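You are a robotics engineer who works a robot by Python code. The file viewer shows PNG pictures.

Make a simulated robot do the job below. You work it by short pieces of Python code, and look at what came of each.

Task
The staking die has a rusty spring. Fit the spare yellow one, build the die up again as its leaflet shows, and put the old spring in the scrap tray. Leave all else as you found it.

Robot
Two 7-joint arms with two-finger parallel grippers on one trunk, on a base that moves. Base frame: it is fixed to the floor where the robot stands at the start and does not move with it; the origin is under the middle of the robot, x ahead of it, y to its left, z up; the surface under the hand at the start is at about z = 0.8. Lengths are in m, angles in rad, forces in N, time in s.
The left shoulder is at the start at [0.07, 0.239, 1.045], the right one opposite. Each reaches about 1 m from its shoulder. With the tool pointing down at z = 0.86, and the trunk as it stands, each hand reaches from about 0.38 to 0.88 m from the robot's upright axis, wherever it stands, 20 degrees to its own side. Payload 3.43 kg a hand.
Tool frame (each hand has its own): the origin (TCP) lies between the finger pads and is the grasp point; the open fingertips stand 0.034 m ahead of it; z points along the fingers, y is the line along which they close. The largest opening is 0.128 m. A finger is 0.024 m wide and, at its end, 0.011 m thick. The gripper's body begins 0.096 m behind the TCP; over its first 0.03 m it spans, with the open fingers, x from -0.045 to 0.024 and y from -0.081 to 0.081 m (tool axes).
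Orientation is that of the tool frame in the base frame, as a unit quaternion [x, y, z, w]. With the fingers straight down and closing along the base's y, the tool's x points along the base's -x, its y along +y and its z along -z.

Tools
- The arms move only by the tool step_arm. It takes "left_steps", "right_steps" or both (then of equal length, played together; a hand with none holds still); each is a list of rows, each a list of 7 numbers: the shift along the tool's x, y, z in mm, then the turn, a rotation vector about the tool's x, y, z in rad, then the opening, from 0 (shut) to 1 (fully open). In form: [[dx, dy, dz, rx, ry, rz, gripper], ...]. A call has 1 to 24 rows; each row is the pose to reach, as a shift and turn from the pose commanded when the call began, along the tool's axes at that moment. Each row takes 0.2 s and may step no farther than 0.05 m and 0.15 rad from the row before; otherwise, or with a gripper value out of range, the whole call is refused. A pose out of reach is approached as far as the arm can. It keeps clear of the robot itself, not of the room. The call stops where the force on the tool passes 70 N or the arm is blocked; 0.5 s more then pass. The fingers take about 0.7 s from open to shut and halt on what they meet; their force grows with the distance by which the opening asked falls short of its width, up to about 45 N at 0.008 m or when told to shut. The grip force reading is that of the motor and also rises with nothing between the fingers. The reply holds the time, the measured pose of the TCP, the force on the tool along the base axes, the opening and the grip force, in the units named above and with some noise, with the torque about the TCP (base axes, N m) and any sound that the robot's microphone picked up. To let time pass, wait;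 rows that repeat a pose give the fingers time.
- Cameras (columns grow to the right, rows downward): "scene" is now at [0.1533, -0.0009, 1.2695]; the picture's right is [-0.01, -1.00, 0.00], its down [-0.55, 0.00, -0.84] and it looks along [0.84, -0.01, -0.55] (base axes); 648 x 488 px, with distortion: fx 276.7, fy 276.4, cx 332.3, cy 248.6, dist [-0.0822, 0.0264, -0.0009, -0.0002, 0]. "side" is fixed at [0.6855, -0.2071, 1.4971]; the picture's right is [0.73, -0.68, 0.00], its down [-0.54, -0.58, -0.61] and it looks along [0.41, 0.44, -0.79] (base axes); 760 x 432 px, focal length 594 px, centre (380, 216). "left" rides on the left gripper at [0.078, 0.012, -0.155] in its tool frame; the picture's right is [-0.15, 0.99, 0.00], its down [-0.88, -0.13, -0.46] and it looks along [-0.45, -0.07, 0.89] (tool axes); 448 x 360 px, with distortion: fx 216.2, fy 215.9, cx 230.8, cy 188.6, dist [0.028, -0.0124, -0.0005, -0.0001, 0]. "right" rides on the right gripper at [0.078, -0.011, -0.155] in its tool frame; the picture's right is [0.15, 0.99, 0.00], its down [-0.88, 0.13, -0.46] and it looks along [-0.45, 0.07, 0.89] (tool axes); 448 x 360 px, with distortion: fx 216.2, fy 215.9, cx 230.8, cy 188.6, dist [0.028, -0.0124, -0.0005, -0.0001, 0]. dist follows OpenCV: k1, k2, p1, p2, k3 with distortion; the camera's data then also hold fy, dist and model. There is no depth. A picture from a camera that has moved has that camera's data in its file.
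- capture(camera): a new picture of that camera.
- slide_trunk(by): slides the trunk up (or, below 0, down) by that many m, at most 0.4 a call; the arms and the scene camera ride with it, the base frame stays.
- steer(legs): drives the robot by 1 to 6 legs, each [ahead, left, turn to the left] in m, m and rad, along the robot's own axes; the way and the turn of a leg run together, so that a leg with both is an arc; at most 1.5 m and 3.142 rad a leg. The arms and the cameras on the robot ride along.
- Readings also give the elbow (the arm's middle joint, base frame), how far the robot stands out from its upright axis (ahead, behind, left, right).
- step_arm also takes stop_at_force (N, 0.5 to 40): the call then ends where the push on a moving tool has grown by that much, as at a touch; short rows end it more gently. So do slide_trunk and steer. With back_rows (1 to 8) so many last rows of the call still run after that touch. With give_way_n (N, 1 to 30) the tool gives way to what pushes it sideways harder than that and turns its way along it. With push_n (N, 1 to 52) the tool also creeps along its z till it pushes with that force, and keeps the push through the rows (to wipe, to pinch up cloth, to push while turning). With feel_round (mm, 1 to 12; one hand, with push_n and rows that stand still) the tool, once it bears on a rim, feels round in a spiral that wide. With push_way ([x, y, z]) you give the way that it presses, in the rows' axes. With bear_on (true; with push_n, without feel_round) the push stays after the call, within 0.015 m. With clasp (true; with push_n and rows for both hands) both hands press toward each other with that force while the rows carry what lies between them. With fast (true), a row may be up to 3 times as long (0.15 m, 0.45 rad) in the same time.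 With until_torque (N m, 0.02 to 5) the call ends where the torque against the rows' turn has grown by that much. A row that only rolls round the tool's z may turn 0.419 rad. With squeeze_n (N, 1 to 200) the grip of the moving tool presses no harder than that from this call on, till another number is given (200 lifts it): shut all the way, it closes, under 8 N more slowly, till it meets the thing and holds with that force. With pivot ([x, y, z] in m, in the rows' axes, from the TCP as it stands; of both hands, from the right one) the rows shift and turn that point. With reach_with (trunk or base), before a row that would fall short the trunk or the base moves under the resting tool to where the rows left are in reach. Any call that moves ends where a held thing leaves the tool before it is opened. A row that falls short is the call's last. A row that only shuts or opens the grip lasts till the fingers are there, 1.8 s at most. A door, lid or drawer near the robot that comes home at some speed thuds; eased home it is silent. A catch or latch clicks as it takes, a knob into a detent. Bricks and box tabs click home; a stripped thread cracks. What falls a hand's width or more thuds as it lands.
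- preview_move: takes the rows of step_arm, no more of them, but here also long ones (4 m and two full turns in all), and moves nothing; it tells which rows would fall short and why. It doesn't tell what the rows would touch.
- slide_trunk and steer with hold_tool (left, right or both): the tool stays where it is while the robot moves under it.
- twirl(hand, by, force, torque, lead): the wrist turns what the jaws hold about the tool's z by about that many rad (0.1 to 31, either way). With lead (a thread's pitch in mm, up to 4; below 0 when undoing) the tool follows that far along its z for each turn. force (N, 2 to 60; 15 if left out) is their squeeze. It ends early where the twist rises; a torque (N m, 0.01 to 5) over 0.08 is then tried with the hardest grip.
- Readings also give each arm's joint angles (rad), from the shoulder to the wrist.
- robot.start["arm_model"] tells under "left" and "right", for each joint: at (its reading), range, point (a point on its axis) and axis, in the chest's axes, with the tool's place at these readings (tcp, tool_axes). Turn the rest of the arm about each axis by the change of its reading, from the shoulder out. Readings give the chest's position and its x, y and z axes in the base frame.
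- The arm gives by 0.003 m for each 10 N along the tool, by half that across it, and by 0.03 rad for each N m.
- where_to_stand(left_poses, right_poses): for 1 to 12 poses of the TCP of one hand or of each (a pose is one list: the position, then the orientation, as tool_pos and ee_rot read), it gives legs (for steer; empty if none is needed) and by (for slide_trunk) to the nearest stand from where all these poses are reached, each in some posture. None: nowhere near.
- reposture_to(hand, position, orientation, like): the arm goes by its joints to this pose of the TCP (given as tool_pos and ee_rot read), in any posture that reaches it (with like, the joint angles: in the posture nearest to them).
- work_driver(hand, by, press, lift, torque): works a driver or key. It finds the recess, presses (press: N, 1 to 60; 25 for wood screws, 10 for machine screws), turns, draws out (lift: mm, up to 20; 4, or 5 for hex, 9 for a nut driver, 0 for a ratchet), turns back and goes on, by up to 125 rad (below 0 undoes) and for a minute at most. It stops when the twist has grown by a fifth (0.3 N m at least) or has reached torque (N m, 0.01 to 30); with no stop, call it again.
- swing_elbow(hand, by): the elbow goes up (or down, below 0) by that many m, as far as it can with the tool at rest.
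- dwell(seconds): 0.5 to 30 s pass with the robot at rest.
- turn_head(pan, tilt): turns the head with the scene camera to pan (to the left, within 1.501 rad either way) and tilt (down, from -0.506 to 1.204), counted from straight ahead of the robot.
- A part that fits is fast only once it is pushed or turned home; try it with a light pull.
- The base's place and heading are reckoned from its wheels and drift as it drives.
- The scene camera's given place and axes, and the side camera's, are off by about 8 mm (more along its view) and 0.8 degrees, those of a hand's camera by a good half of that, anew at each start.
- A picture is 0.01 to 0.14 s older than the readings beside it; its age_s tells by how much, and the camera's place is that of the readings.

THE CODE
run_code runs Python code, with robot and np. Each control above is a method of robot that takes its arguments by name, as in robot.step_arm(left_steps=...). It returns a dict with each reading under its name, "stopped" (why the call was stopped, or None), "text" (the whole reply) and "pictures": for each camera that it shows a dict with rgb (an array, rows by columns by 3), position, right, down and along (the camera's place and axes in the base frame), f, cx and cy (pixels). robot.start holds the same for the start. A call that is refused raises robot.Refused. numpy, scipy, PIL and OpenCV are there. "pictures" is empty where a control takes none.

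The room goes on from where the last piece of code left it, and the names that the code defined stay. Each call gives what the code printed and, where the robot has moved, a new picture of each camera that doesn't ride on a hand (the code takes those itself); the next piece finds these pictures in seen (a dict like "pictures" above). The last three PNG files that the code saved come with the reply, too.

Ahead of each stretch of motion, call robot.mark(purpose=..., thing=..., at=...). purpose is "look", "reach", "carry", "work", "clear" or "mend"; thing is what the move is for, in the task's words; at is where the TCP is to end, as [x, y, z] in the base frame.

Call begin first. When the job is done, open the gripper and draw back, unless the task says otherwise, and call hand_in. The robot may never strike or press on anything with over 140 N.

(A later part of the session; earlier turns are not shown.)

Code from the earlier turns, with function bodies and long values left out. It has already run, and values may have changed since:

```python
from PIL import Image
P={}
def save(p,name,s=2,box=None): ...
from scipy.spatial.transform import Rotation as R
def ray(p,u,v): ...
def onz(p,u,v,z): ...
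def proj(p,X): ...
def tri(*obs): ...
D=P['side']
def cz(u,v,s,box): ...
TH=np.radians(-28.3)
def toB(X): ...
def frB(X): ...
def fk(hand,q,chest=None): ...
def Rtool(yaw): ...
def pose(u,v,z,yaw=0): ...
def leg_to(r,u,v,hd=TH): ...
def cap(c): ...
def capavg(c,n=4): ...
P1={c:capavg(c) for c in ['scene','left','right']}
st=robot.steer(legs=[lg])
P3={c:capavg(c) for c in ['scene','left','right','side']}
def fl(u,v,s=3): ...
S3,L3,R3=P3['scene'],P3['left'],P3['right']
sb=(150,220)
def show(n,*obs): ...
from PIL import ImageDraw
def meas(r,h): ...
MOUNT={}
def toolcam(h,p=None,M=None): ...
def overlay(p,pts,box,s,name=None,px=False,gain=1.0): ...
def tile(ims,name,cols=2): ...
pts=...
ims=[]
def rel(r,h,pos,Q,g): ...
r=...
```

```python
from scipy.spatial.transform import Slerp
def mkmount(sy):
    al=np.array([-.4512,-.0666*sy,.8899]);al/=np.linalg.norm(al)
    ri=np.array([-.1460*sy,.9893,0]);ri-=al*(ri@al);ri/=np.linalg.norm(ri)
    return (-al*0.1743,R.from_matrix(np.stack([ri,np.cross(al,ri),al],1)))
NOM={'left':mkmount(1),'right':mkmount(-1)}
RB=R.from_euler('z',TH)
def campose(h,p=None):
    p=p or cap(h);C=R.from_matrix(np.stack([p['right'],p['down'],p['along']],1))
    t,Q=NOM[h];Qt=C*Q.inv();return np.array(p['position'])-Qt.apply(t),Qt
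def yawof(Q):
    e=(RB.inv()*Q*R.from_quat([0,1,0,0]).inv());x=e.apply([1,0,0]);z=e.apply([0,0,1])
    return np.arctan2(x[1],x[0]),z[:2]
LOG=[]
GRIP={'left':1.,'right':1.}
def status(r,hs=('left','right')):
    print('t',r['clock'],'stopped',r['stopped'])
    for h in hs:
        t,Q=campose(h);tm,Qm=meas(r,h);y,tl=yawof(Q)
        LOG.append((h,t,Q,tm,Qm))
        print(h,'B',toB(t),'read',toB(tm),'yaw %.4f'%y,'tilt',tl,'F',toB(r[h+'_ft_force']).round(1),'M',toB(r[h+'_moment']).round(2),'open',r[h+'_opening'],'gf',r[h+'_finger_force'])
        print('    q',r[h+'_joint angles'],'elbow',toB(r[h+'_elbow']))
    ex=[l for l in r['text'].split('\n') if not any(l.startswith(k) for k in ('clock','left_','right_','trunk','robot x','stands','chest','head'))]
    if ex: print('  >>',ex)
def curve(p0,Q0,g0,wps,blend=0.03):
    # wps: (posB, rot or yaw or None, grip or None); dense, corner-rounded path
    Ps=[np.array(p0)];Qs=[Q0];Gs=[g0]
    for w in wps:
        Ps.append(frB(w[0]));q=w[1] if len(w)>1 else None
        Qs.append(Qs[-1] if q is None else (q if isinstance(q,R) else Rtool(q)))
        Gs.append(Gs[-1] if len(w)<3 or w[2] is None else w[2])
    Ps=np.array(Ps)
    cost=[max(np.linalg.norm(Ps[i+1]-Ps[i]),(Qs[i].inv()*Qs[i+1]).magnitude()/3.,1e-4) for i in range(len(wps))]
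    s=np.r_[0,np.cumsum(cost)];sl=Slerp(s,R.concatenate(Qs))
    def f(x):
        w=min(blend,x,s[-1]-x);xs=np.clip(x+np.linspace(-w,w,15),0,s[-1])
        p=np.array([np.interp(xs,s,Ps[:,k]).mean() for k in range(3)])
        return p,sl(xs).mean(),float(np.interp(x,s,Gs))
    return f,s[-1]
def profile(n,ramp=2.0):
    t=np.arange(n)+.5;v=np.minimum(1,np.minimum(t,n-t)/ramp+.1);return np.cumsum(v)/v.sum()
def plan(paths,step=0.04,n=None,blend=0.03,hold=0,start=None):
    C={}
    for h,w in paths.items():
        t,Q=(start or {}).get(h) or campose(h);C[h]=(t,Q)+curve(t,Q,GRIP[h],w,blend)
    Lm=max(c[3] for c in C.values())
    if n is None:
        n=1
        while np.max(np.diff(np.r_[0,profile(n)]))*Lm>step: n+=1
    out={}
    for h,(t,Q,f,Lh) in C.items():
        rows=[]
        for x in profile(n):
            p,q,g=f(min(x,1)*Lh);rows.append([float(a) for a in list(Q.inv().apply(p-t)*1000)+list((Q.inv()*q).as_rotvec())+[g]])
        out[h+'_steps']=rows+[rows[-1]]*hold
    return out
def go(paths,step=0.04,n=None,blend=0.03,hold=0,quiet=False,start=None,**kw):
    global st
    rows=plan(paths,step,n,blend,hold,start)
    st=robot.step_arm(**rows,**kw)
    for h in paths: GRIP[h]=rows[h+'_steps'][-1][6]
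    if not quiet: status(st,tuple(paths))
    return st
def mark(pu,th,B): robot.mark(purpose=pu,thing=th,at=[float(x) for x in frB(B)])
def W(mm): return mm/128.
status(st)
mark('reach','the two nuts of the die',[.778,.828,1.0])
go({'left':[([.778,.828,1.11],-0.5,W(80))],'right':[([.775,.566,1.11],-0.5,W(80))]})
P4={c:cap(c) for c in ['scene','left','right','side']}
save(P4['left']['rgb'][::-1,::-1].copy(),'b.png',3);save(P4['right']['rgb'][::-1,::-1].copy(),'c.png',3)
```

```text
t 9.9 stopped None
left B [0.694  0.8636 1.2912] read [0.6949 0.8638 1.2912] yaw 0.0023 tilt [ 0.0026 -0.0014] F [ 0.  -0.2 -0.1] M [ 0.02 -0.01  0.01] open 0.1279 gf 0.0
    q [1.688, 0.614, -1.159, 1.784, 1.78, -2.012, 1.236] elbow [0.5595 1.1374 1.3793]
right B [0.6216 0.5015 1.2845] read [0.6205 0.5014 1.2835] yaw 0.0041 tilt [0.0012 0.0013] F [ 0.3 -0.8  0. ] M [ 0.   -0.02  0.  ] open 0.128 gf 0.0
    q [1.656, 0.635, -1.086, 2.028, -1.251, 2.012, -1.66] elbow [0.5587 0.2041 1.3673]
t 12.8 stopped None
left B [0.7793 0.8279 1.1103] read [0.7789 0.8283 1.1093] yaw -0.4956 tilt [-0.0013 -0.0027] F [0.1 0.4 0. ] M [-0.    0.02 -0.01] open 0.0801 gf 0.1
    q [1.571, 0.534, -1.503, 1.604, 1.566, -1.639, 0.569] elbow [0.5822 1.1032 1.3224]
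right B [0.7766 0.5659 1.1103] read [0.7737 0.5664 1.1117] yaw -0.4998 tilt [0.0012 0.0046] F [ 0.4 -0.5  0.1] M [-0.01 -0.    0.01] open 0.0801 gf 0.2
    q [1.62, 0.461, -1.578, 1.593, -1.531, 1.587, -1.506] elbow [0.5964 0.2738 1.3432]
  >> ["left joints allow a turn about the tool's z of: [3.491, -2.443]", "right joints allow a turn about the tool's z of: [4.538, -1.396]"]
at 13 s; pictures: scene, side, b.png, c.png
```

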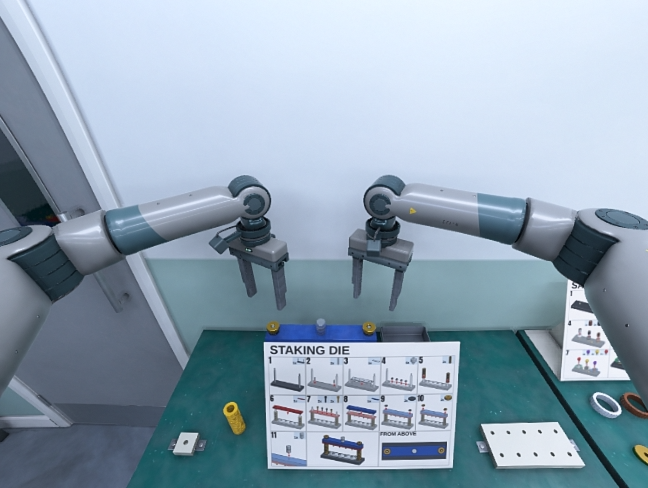

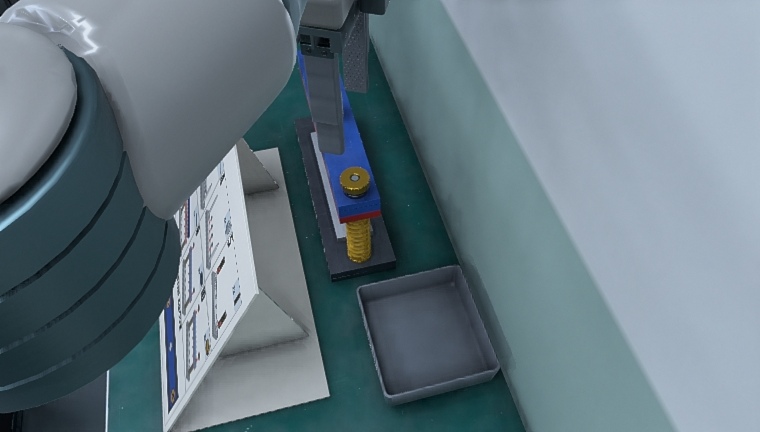

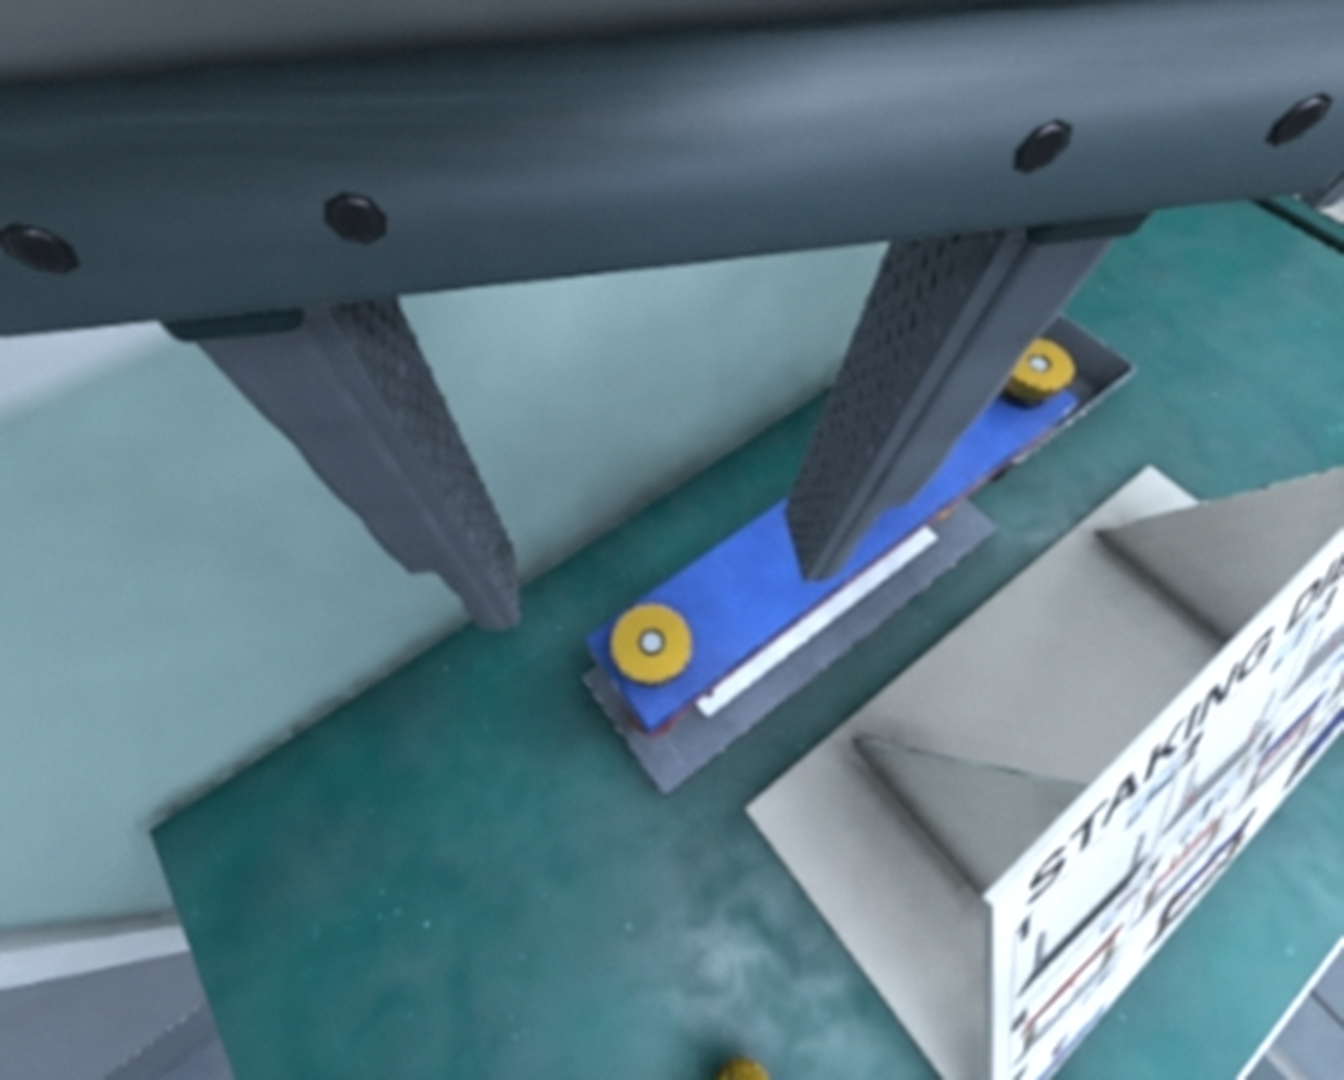

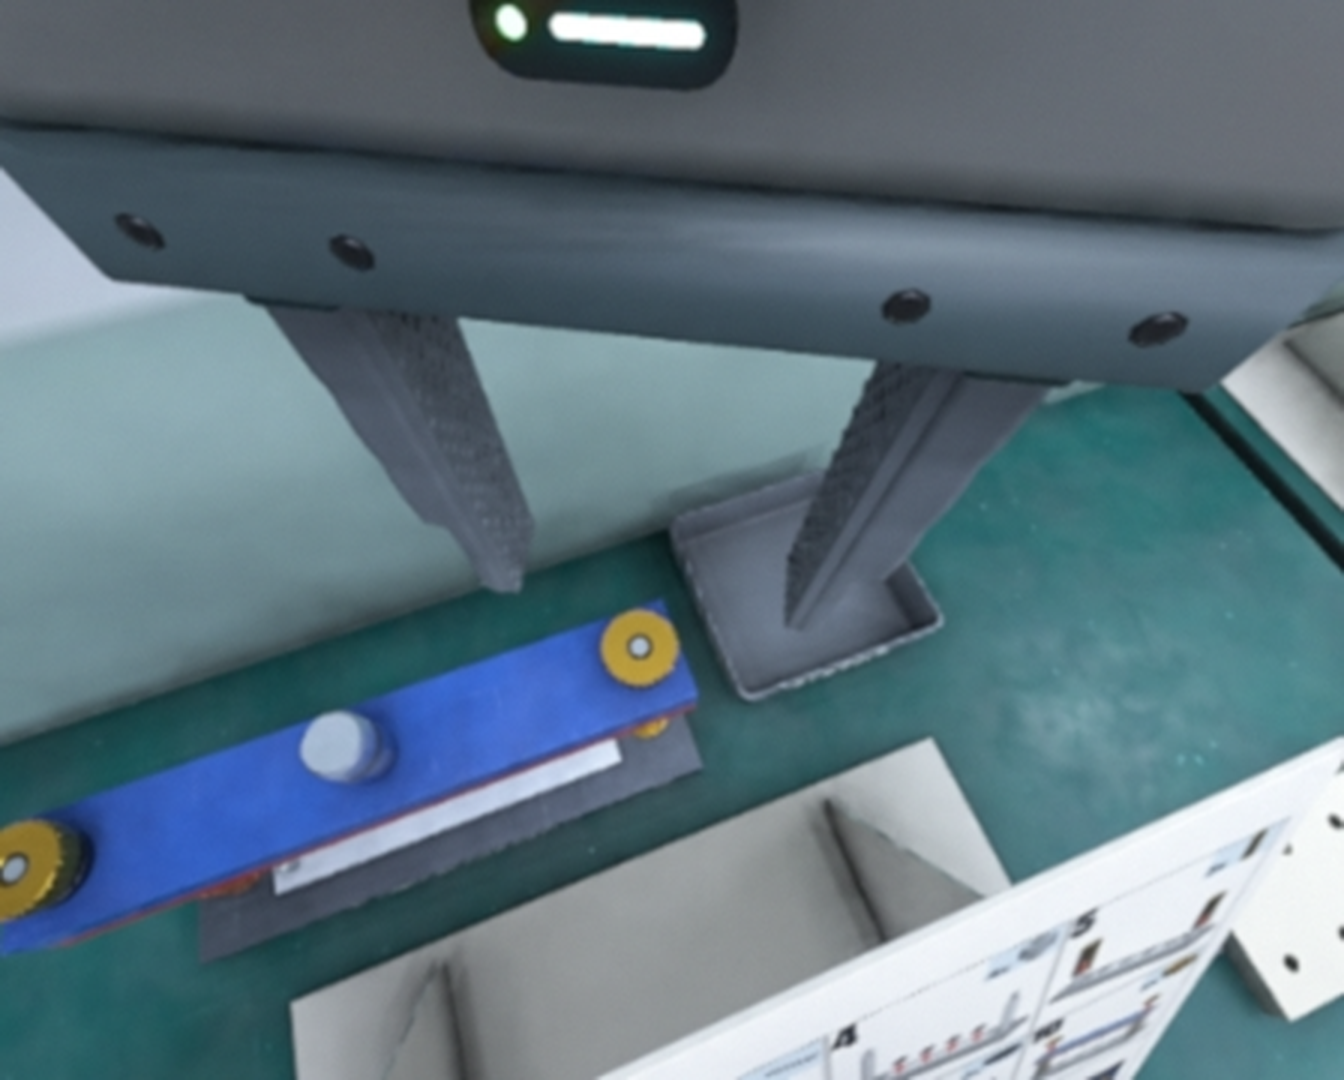

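```python
go({'left':[([.778,.828,1.04],-1.57,W(56))],'right':[([.775,.566,1.04],-1.57,W(56))]})
P5={c:cap(c) for c in ['scene','left','right','side']}
save(P5['left']['rgb'][::-1,::-1].copy(),'b.png',3);save(P5['right']['rgb'][::-1,::-1].copy(),'c.png',3)
```

```text
t 15.5 stopped None
left B [0.7745 0.8278 1.0422] read [0.776  0.829  1.0408] yaw -1.5751 tilt [0.0022 0.0049] F [ 0.2  0.8 -0.3] M [0.02 0.03 0.03] open 0.0558 gf 0.0
    q [1.492, 0.541, -1.552, 1.607, 1.503, -1.548, -0.511] elbow [0.5812 1.1081 1.2887]
right B [0.7719 0.5647 1.0404] read [0.7719 0.5654 1.0385] yaw -1.5705 tilt [ 0.0011 -0.0064] F [ 0.7 -0.3 -0.6] M [ 0.02  0.   -0.02] open 0.056 gf 0.1
    q [1.543, 0.466, -1.635, 1.6, -1.597, 1.487, -0.429] elbow [0.5978 0.2705 1.3022]
  >> ["left joints allow a turn about the tool's z of: [2.443, -3.491]", "right joints allow a turn about the tool's z of: [3.491, -2.443]"]
at 15 s; pictures: scene, side, b.png, c.png
```

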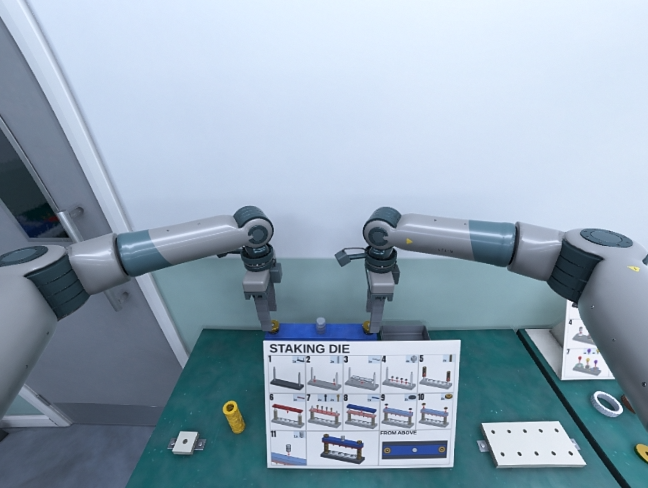

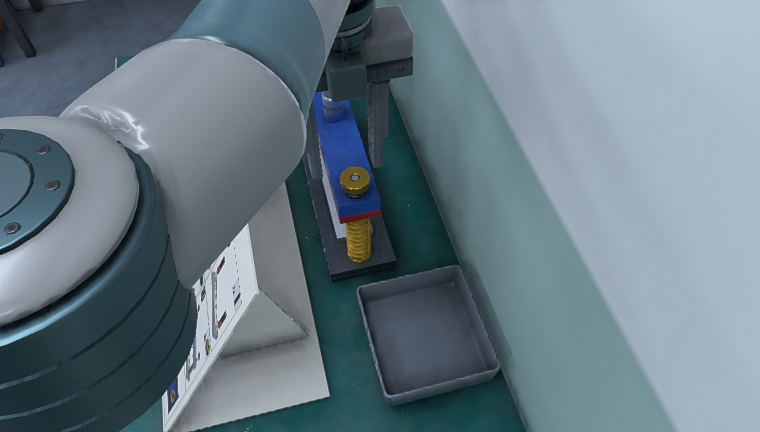

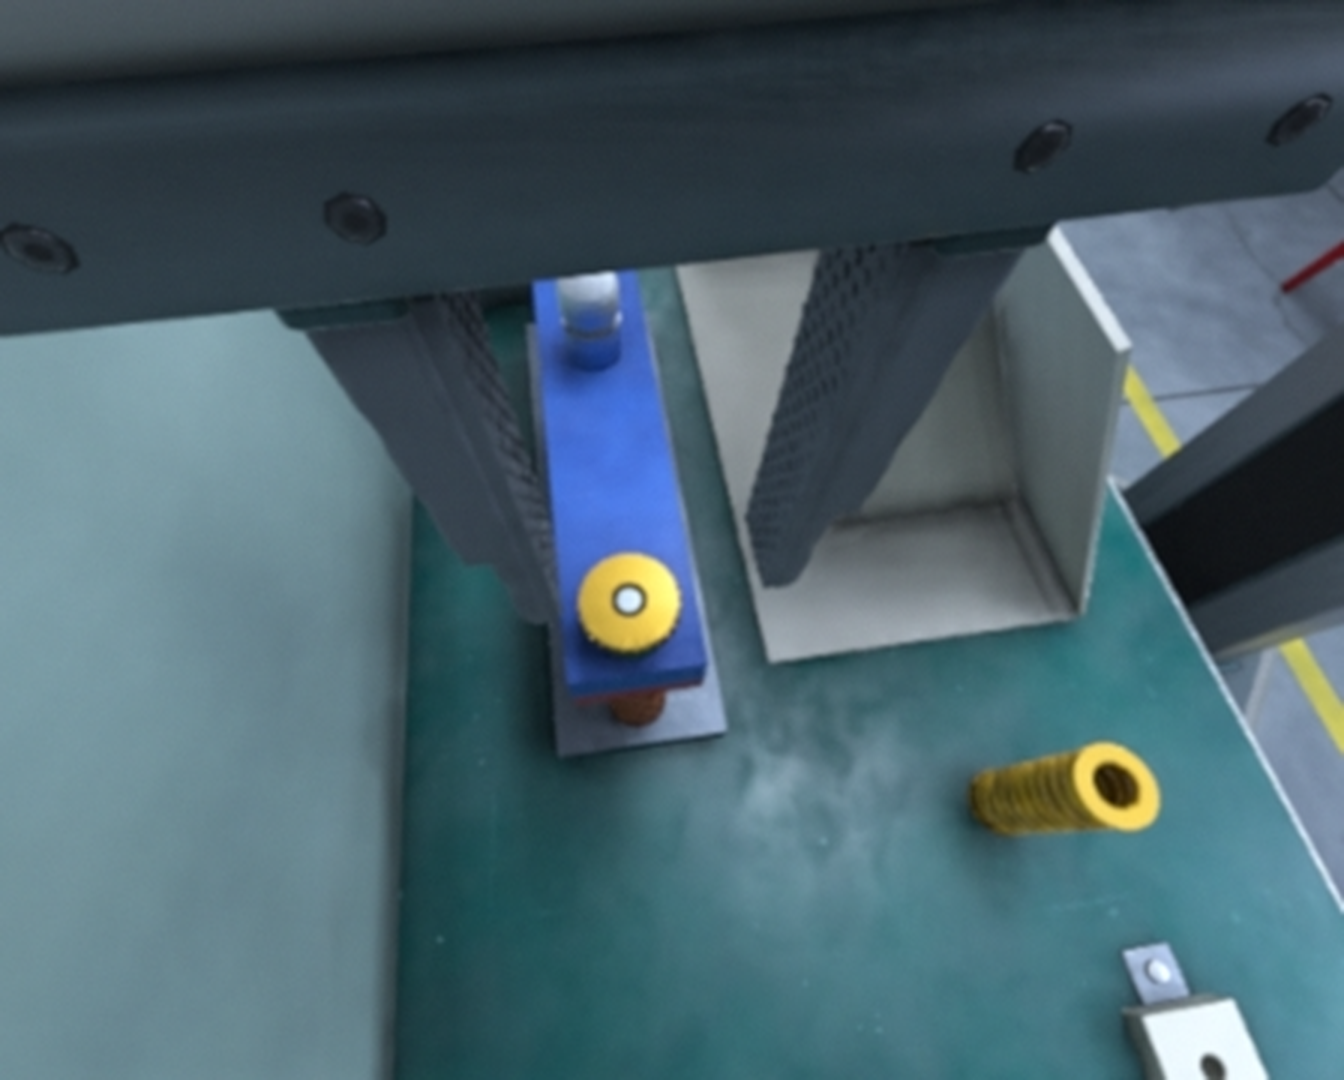

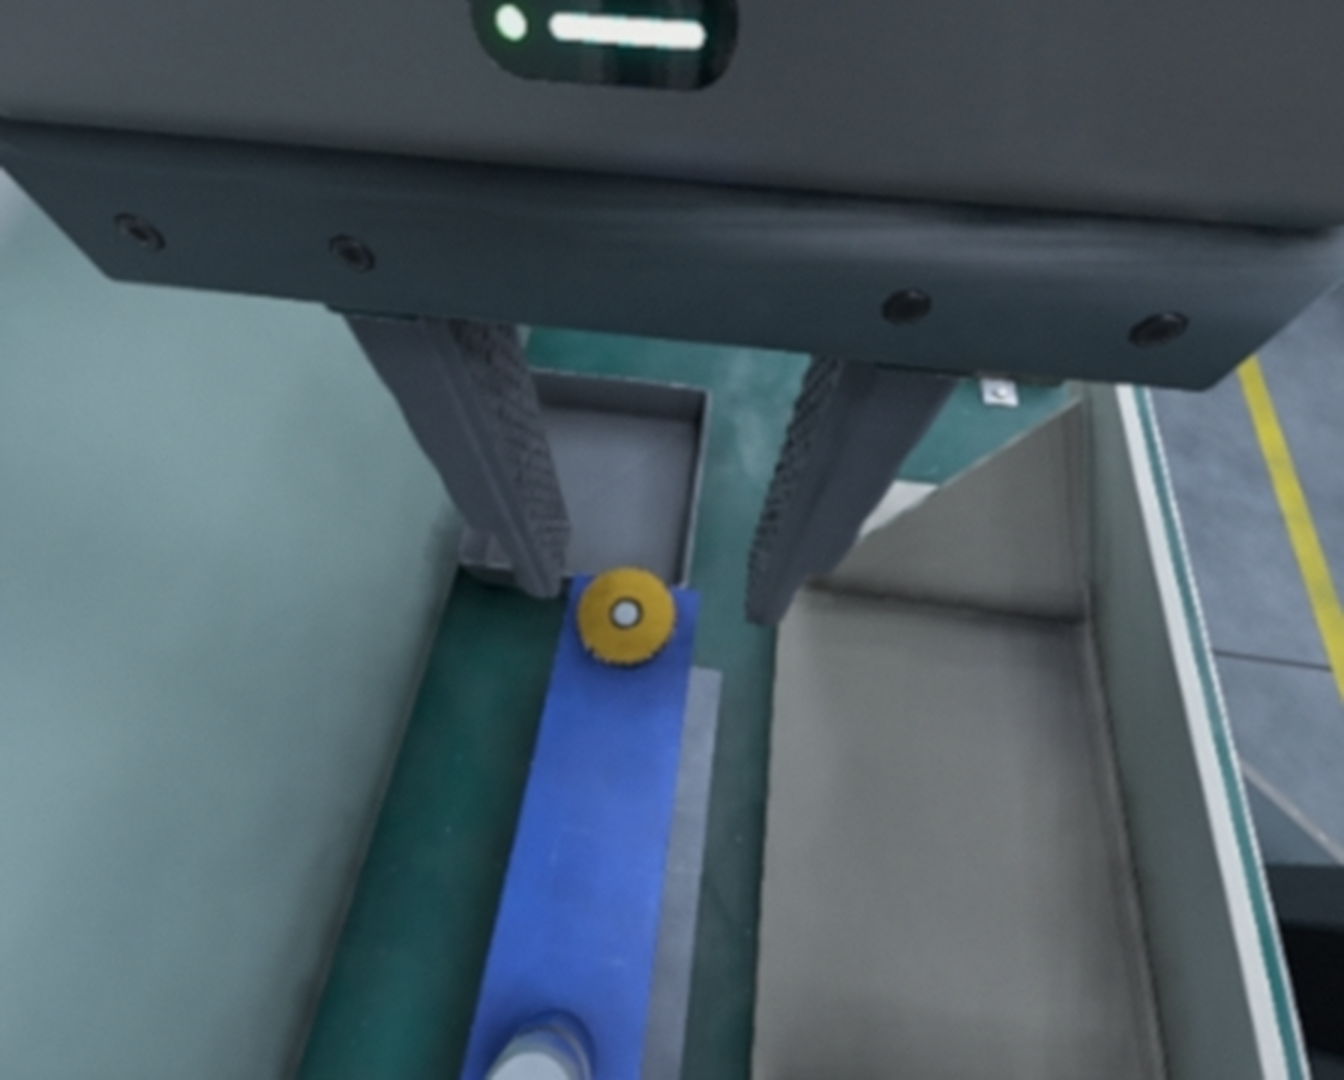

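```python
def fkw(r,h):
    t,Rt,pts,ax=fk(h,r[h+'_joint angles']);C=np.array(r['chest axes']).T
    return np.array(r['chest position'])+C@t,R.from_matrix(C@Rt),np.array(r['chest position'])+pts@C.T
for h in ['left','right']:
    t,Q,_=fkw(st,h);print(h,toB(t),yawof(Q),yawof(meas(st,h)[1]),yawof(campose(h)[1]))
for h,t,Q,tm,Qm in LOG: print(h,(Q.inv().apply(tm-t)*1000).round(2),((Q.inv()*Qm).as_rotvec()*1000).round(1))
print(st['chest position'],st['chest axes'],st['robot x, y, heading'])
for p in (P3,P4,P5): print(p['scene']['position'],p['scene']['along'],p['scene']['right'])
ims=[]
for p,h in [(P1,'left'),(P4,'left'),(P5,'left'),(P3,'right'),(P4,'right'),(P5,'right')]:
    pass
tile([overlay(P5['left'],None,(180,125,290,205),8,gain=1.4),overlay(P5['right'],None,(180,125,290,205),8,gain=1.4),overlay(P4['left'],None,(165,125,290,205),7,gain=1.4),overlay(P4['right'],None,(165,125,290,205),7,gain=1.4)],'a.png')
```

```text
left [0.7746 0.8295 1.0444] (np.float64(-1.5737428759690935), array([-0.0008,  0.0035])) (np.float64(-1.577112426773521), array([0.0038, 0.0024])) (np.float64(-1.575101320967271), array([0.0022, 0.0049]))
right [0.7697 0.5664 1.0432] (np.float64(-1.573703490557163), array([-0.0018, -0.0073])) (np.float64(-1.5726601677362715), array([ 0.0014, -0.0055])) (np.float64(-1.5704857401936607), array([ 0.0011, -0.0064]))
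left [-0.81  0.18 -0.04] [-0.  -0.2 -0.7]
right [ 1.09 -0.08  0.98] [-2.7  1.2 -0.8]
left [0.53 0.17 1.04] [-0.6  1.8  0.3]
right [ 2.8  -0.98 -1.37] [-1.9  2.   0.7]
left [1.23 1.55 1.39] [1.6 2.5 2. ]
right [ 0.75 -0.05  1.88] [ 0.3 -0.9  2.2]
[0.4391, 0.5301, 1.3187] [[0.882, -0.4712, -0.0048], [0.4712, 0.882, -0.0001], [0.0043, -0.0022, 1.0]] [0.4303, 0.5329, -0.49]
[0.5669 0.46   1.548 ] [ 0.7341 -0.4007 -0.5482] [-0.4791 -0.8778  0.    ]
[0.5685 0.4595 1.5483] [ 0.7335 -0.4005 -0.5491] [-0.4791 -0.8778  0.0002]
[0.5685 0.4595 1.5432] [ 0.7335 -0.4005 -0.5491] [-0.4791 -0.8778  0.0002]
at 15 s; pictures: a.png
```

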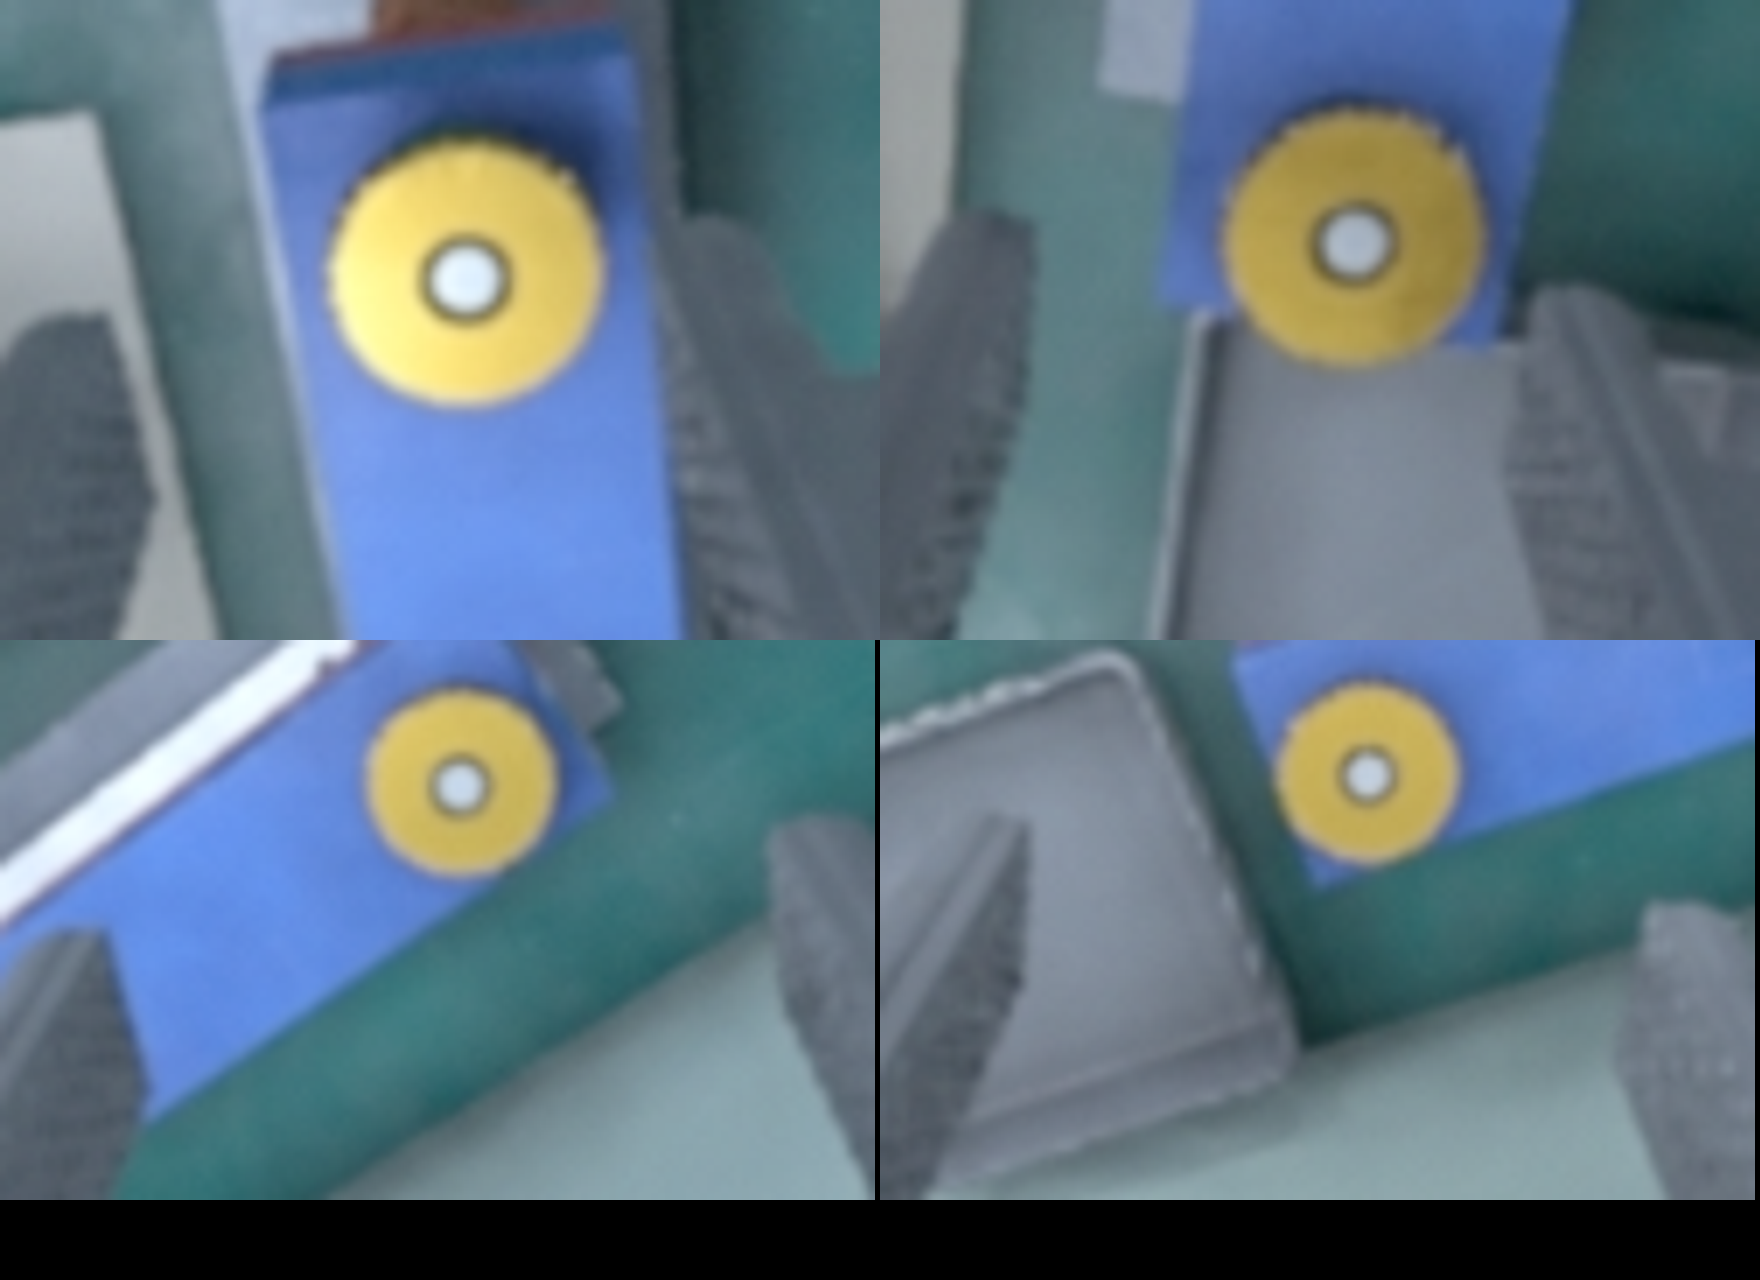

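```python
from scipy.optimize import least_squares
from scipy.ndimage import map_coordinates
def blob(p,u,v,rad=3.0,sign=1):
    g=p['rgb'].astype(float)[...,2]*sign
    for it in range(4):
        xs=np.linspace(-rad,rad,21);X,Y=np.meshgrid(xs,xs);m=X**2+Y**2<=rad**2
        I=map_coordinates(g,[v+Y,u+X],order=1,mode='nearest');w=np.clip(I-np.percentile(I[m],30),0,None)*m
        u+=(w*X).sum()/w.sum();v+=(w*Y).sum()/w.sum()
    return u,v
def yedge(p,u,v,r0,r1,angs=None):
    im=p['rgb'].astype(float);g=(im[...,0]+im[...,1])/2-im[...,2];out=[]
    for a in (np.arange(0,360,10) if angs is None else angs):
        a=np.radians(a);rs=np.arange(r0,r1,.1);I=map_coordinates(g,[v+rs*np.sin(a),u+rs*np.cos(a)],order=3,mode='nearest')
        k=np.argmin(np.gradient(I));out.append((u+rs[k]*np.cos(a),v+rs[k]*np.sin(a)))
    return np.array(out)
VIEWS={'L3':('left',P3['left']),'L4':('left',P4['left']),'L5':('left',P5['left']),'R3':('right',P3['right']),'R4':('right',P4['right']),'R5':('right',P5['right'])}
raw={'L3':dict(nutL=(684,591),nutR=(1016,550),spare=(615,886),block=(479,970),leafTL=(754,741),footBL=(705,735),footBR=(1140,675),baseFL=(658,694),baseFR=(975,655),stripFL=(707,669),stripFR=(925,640),screw=(526,960),blueFL=(661,636)),
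'L4':dict(nutL=(652,642),nutR=(1038,364),leafTL=(990,900),footBL=(746,808),footBR=(1150,466),baseFL=(667,790),baseBL=(584,680),baseFR=(995,526),benchBL=(151,831),stripFL=(706,715),stripFR=(937,539),blueBL=(586,638),blueFL=(649,724)),
'L5':dict(nutL=(629,599),spare=(1116,786),block=(1213,1066),footBL=(770,661),baseFL=(725,732),baseBL=(559,753),screw=(1158,970),blueFL=(707,665),blueBL=(567,682)),
'R3':dict(nutR=(598,506),spare=(160,693),leafTL=(167,556),block=(79,741),benchBL=(182,420),stripFR=(583,593),h1=(914,853),blueBR=(630,496)),
'R4':dict(nutR=(639,647),nutL=(14,868),footBL=(291,1001),footBR=(932,738),baseFL=(201,959),baseFR=(703,768),stripFL=(276,894),stripFR=(621,763),h1=(1291,963),blueBR=(663,600),blueFR=(698,696)),
'R5':dict(nutR=(625,613),baseFR=(720,672),blueFR=(699,591),blueBR=(573,576))}
OBS=[]
for k,d in raw.items():
    for n,uv in d.items():
        uv=fl(*uv);sg=.6
        if n.startswith('nut'): uv=blob(VIEWS[k][1],*uv,rad=2.5 if k[1]=='3' else 4.5);sg=.2
        OBS.append((k,n,uv,sg))
CIRC=[]
for k,n,r in [('L3','nutL',8),('L4','nutL',13.5),('L5','nutL',17),('R3','nutR',7.5),('R4','nutR',13),('R5','nutR',16.5)]:
    uv=[o[2] for o in OBS if o[0]==k and o[1]==n][0]
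    CIRC.append((k,n,yedge(VIEWS[k][1],*uv,r-3,r+3,np.arange(-30,211,15))))
FING=[]
for h,op,s_,org,sc,a,b_ in [('left',.0558,-1,(180,125),8,(107,315),(157,495)),('left',.0558,1,(180,125),8,(677,222),(678,400)),('right',.056,-1,(180,125),8,(153,225),(148,400)),('right',.056,1,(180,125),8,(655,290),(625,470)),
  ('left',.08,-1,(165,125),7,(107,290),(150,450)),('left',.08,1,(165,125),7,(768,188),(775,345)),('right',.08,-1,(165,125),7,(148,182),(145,345)),('right',.08,1,(165,125),7,(768,265),(737,420)),
  ('left',.128,-1,(122,157),10,(307,135),(387,360)),('left',.128,1,(270,137),10,(342,105),(355,380)),('right',.128,-1,(119,136),10,(400,115),(405,335)),('right',.128,1,(267,156),10,(335,100),(283,335))]:
    FING.append((h,op,s_,1,cz(*a,sc,org)));FING.append((h,op,s_,-1,cz(*b_,sc,org)))
BOLT={'left':[fl(1298,119),fl(1042,149),fl(356,218),fl(39,248)],'right':[fl(1158,329),fl(906,306),fl(352,253),fl(140,230)]}
def camwith(p,tq,M):
    t,Q=tq;C=(Q*M[1]).as_matrix();q=dict(p);q.update(position=t+Q.apply(M[0]),right=C[:,0],down=C[:,1],along=C[:,2]);return q
def bundle(sp=0.0004,sr=0.001,usef=True,verbose=True):
    names=sorted({o[1] for o in OBS});names=[n for n in names if sum(o[1]==n for o in OBS)>1]
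    X0=[tri(*[(VIEWS[k][1],*uv) for k,m,uv,s in OBS if m==n])[0] for n in names]
    vk=list(VIEWS);TP={k:campose(*VIEWS[k]) for k in vk};I=(np.zeros(3),R.identity())
    x0=np.r_[np.zeros(12),[.0105,0,0,.018,.0],[.024,-.10,.04,.07],np.zeros(6*len(vk)),np.ravel(X0)]
    def un(x):
        M={h:(NOM[h][0]+x[6*i:6*i+3],R.from_rotvec(x[6*i+3:6*i+6])*NOM[h][1]) for i,h in enumerate(['left','right'])}
        dv=x[21:21+6*len(vk)].reshape(-1,6);X=dict(zip(names,x[21+6*len(vk):].reshape(-1,3)))
        C={k:camwith(VIEWS[k][1],(TP[k][0]+dv[i,:3],R.from_rotvec(dv[i,3:])*TP[k][1]),M[VIEWS[k][0]]) for i,k in enumerate(vk)}
        return M,dv,X,C
    def res(x,pr=False):
        M,dv,X,C=un(x);r=[x[[0,1,2,6,7,8]]/.004,x[[3,4,5,9,10,11]]/.008,dv[:,:3].ravel()/sp,dv[:,3:].ravel()/sr,x[13:15]/.01,[x[16]/.002],(x[17:21]-x0[17:21])/[.002,.01,.05,.05]]
        for k,n,uv,s in OBS:
            if n in X:
                e=proj(C[k],X[n])[0]-uv;r.append(e/s)
                if pr and np.abs(e).max()>1.5*s: print(k,n,e)
        for k,n,E in CIRC:
            Pz=np.array([onz(C[k],u,v,X[n][2]+x[16]) for u,v in E]);d=np.linalg.norm(X[n]-C[k]['position'])
            r.append((np.linalg.norm(Pz[:,:2]-X[n][:2],axis=1)-x[15])/d*216/.5)
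        T={h:camwith(P3[h],I,M[h]) for h in M}
        for h,op,s_,sx,uv in FING:
            e=proj(T[h],[sx*x[12],s_*(op/2+x[13+(h=='right')]),.034])[0]-uv;r.append(e/(1. if usef else 30))
            if pr and np.abs(e).max()>1.3: print(h,op,s_,sx,e)
        for h in M:
            e=proj(T[h],[[x[17],y,x[18]] for y in (-x[20],-x[19],x[19],x[20])])-np.array(BOLT[h]);r.append(e.ravel()/(.7 if usef else 30))
            if pr: print('bolt',e.ravel().round(1))
        return np.concatenate([np.ravel(a) for a in r])
    s=least_squares(res,x0,loss='soft_l1',x_scale=.001,max_nfev=25)
    M,dv,X,C=un(s.x);cov=np.sqrt(np.diag(np.linalg.inv(s.jac.T@s.jac)))
    if verbose:
        res(s.x,True);print('cost',s.cost,'\nmount',(s.x[:12]*1000).round(1),(cov[:12]*1000).round(1),'\ngeo',(s.x[12:21]*1000).round(1));print((dv*1000).round(1))
        for i,n in enumerate(names): print(n,toB(X[n]),(cov[21+6*len(vk)+3*i:][:3]*1000).round(1))
    return M,{n:toB(v) for n,v in X.items()},C
MOUNT,XB,CV=bundle()
```

```text
L4 baseFL [ 1.4214 -0.39  ]
L4 baseBL [-1.1326  0.7201]
L4 baseFR [-0.1698 -0.9005]
L5 baseFL [0.9191 0.6696]
L5 baseBL [-0.1468 -1.1724]
R3 benchBL [-2.3679 -0.5818]
R3 h1 [10.8451 -5.6908]
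R4 h1 [0.0007 2.5115]
left 0.0558 1 1 [-2.8275  1.4049]
left 0.0558 1 -1 [-0.8241  3.365 ]
left 0.08 1 -1 [1.5951 2.2382]
left 0.128 1 -1 [-1.1912 -2.1514]
right 0.128 -1 -1 [0.2914 1.3934]
right 0.128 1 -1 [-1.7224 -1.4694]
bolt [-0.3 -0.5  0.4  0.6  0.4  0.  -0.2 -0.1]
bolt [ 0.1 -0.5  0.1 -0.3 -0.1  0.5  0.   0.3]
cost 78.48319472727388 
mount [-5.4  0.8 10.  -2.4 -1.5  2.4 -2.1  0.6 -3.3 -7.  -1.1  3.2] [0.8 0.4 1.4 1.6 2.1 2.  0.8 0.3 1.4 1.5 2.2 1.9] 
geo [  11.5    2.3    1.9   17.2   -0.6   23.9 -108.3   29.7   54.1]
[[ 0.1 -0.3  0.2 -1.  -0.1  0.2]
 [-0.1  0.1 -0.1  0.7 -0.2 -0.2]
 [ 0.5 -0.  -0.2 -0.1 -0.3  0.2]
 [ 0.1  0.   0.   0.  -0.  -0.6]
 [-0.7  0.3 -0.   0.2  0.3  1.1]
 [-0.2 -0.   0.  -0.1  0.1 -0. ]]
baseBL [0.8313 0.8476 0.7993] [ 2.2  4.6 25.3]
baseFL [0.7412 0.8509 0.8225] [1.1 1.  2.8]
baseFR [0.7357 0.5476 0.822 ] [1.2 1.5 4.2]
benchBL [0.9342 1.1391 0.763 ] [15.9  6.7 23.9]
block [0.5565 1.021  0.8173] [1.1 1.6 2.8]
blueBL [0.8087 0.8462 0.9583] [0.7 1.3 4.6]
blueBR [0.8074 0.5489 0.9509] [0.8 1.3 3.4]
blueFL [0.7594 0.8469 0.9564] [0.7 0.9 3.4]
blueFR [0.7556 0.5503 0.9558] [0.8 1.3 4.3]
footBL [0.7033 0.8139 0.8043] [0.8 0.8 2.6]
footBR [0.6997 0.3903 0.8018] [1.7 2.6 4.3]
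h1 [0.5558 0.3223 0.8912] [47.6 32.6 69.7]
leafTL [0.6622 0.8141 1.0684] [0.7 0.6 1.7]
nutL [0.7837 0.8269 0.9793] [0.4 0.6 1.5]
nutR [0.781  0.5705 0.9791] [0.4 0.5 1.5]
screw [0.5566 0.9867 0.807 ] [1.4 1.7 3.6]
spare [0.5994 0.9061 0.901 ] [1.1 1.1 2.4]
stripFL [0.7581 0.8033 0.8328] [1.  1.  2.8]
stripFR [0.7549 0.5943 0.8318] [0.9 1.2 3. ]
at 15 s; pictures: none, as the robot has not moved
```

```python
OBS=[o for o in OBS if o[1] not in('h1',)]
MOUNT,XB,CV=bundle(verbose=False)
for n in ['nutL','nutR','spare']: print(n,XB[n])
sides=[P['side'],P3['side']]
DA=dict(D);DA['rgb']=np.mean([q['rgb'] for q in [P['side'],P3['side'],seen['side'] if False else P['side']]],0).astype(np.uint8)
bx=(260,10)
so=dict(nutL=cz(274,168,5,bx),nutR=cz(474,839,5,bx),blueFR=cz(392,982,5,bx),blueBR=cz(601,942,5,bx),blueFL=cz(187,205,5,bx),baseFR=cz(352,1322,5,bx),baseFL=cz(172,548,5,bx),stripFL=cz(254,615,5,bx),stripFR=cz(386,1143,5,bx),footBL=(278,148),footBR=(329,396),block=cz(265,263,3.5,(100,0)),leafTL=cz(400,24,3.5,(100,0)))
def movecam(p,x):
    Rm=R.from_rotvec(x[3:6]);q=dict(p);q['position']=p['position']+x[:3]
    for k in ['right','down','along']: q[k]=Rm.apply(p[k])
    return q
def rs(x): return np.concatenate([(proj(movecam(D,x),frB(XB[n]))[0]-uv)*(3 if n.startswith('nut') else 1) for n,uv in so.items()])
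s=least_squares(rs,np.zeros(6),loss='soft_l1');print(s.x,s.fun.round(1));SX=s.x
DC=movecam(DA,SX)
def circ(c,r,z,a0=0,a1=360,n=24): return [frB([c[0]+r*np.cos(a),c[1]+r*np.sin(a),z]) for a in np.radians(np.linspace(a0,a1,n))]
c=XB['nutR']
pts=circ(c,.0175,.979)+circ(c,.0175,.967,200,330,9)+circ(c,.014,.956,200,330,9)+[frB([.7556,.5503,z]) for z in (.956,.946,.936,.926,.916)]+[frB([.8070,.5495,z]) for z in (.956,.946,.936,.926,.916)]+circ(c,.016,.822,200,330,9)
tile([overlay(DC,pts,(325,155,395,285),11,gain=1.5),overlay(DC,None,(325,155,395,285),11,gain=1.5)],'a.png')
overlay(DC,None,(295,28,345,75),20,'b.png',gain=1.5)
```

```text
nutL [0.7836 0.827  0.9806]
nutR [0.781  0.5709 0.9807]
spare [0.5998 0.9058 0.9028]
[-0.009  -0.0106  0.0045 -0.0017  0.011  -0.0007] [-0.1  0.7 -0.2 -0.7 -0.1  1.2  1.5  3.6 -0.2  0.3  0.4 -0.6  1.3 -0.5 -0.1 -0.2 -0.4 -0.1 -0.6 -1.2  0.   0.4  0.1  0.  -0.2 -0.4]
at 15 s; pictures: a.png, b.png
```

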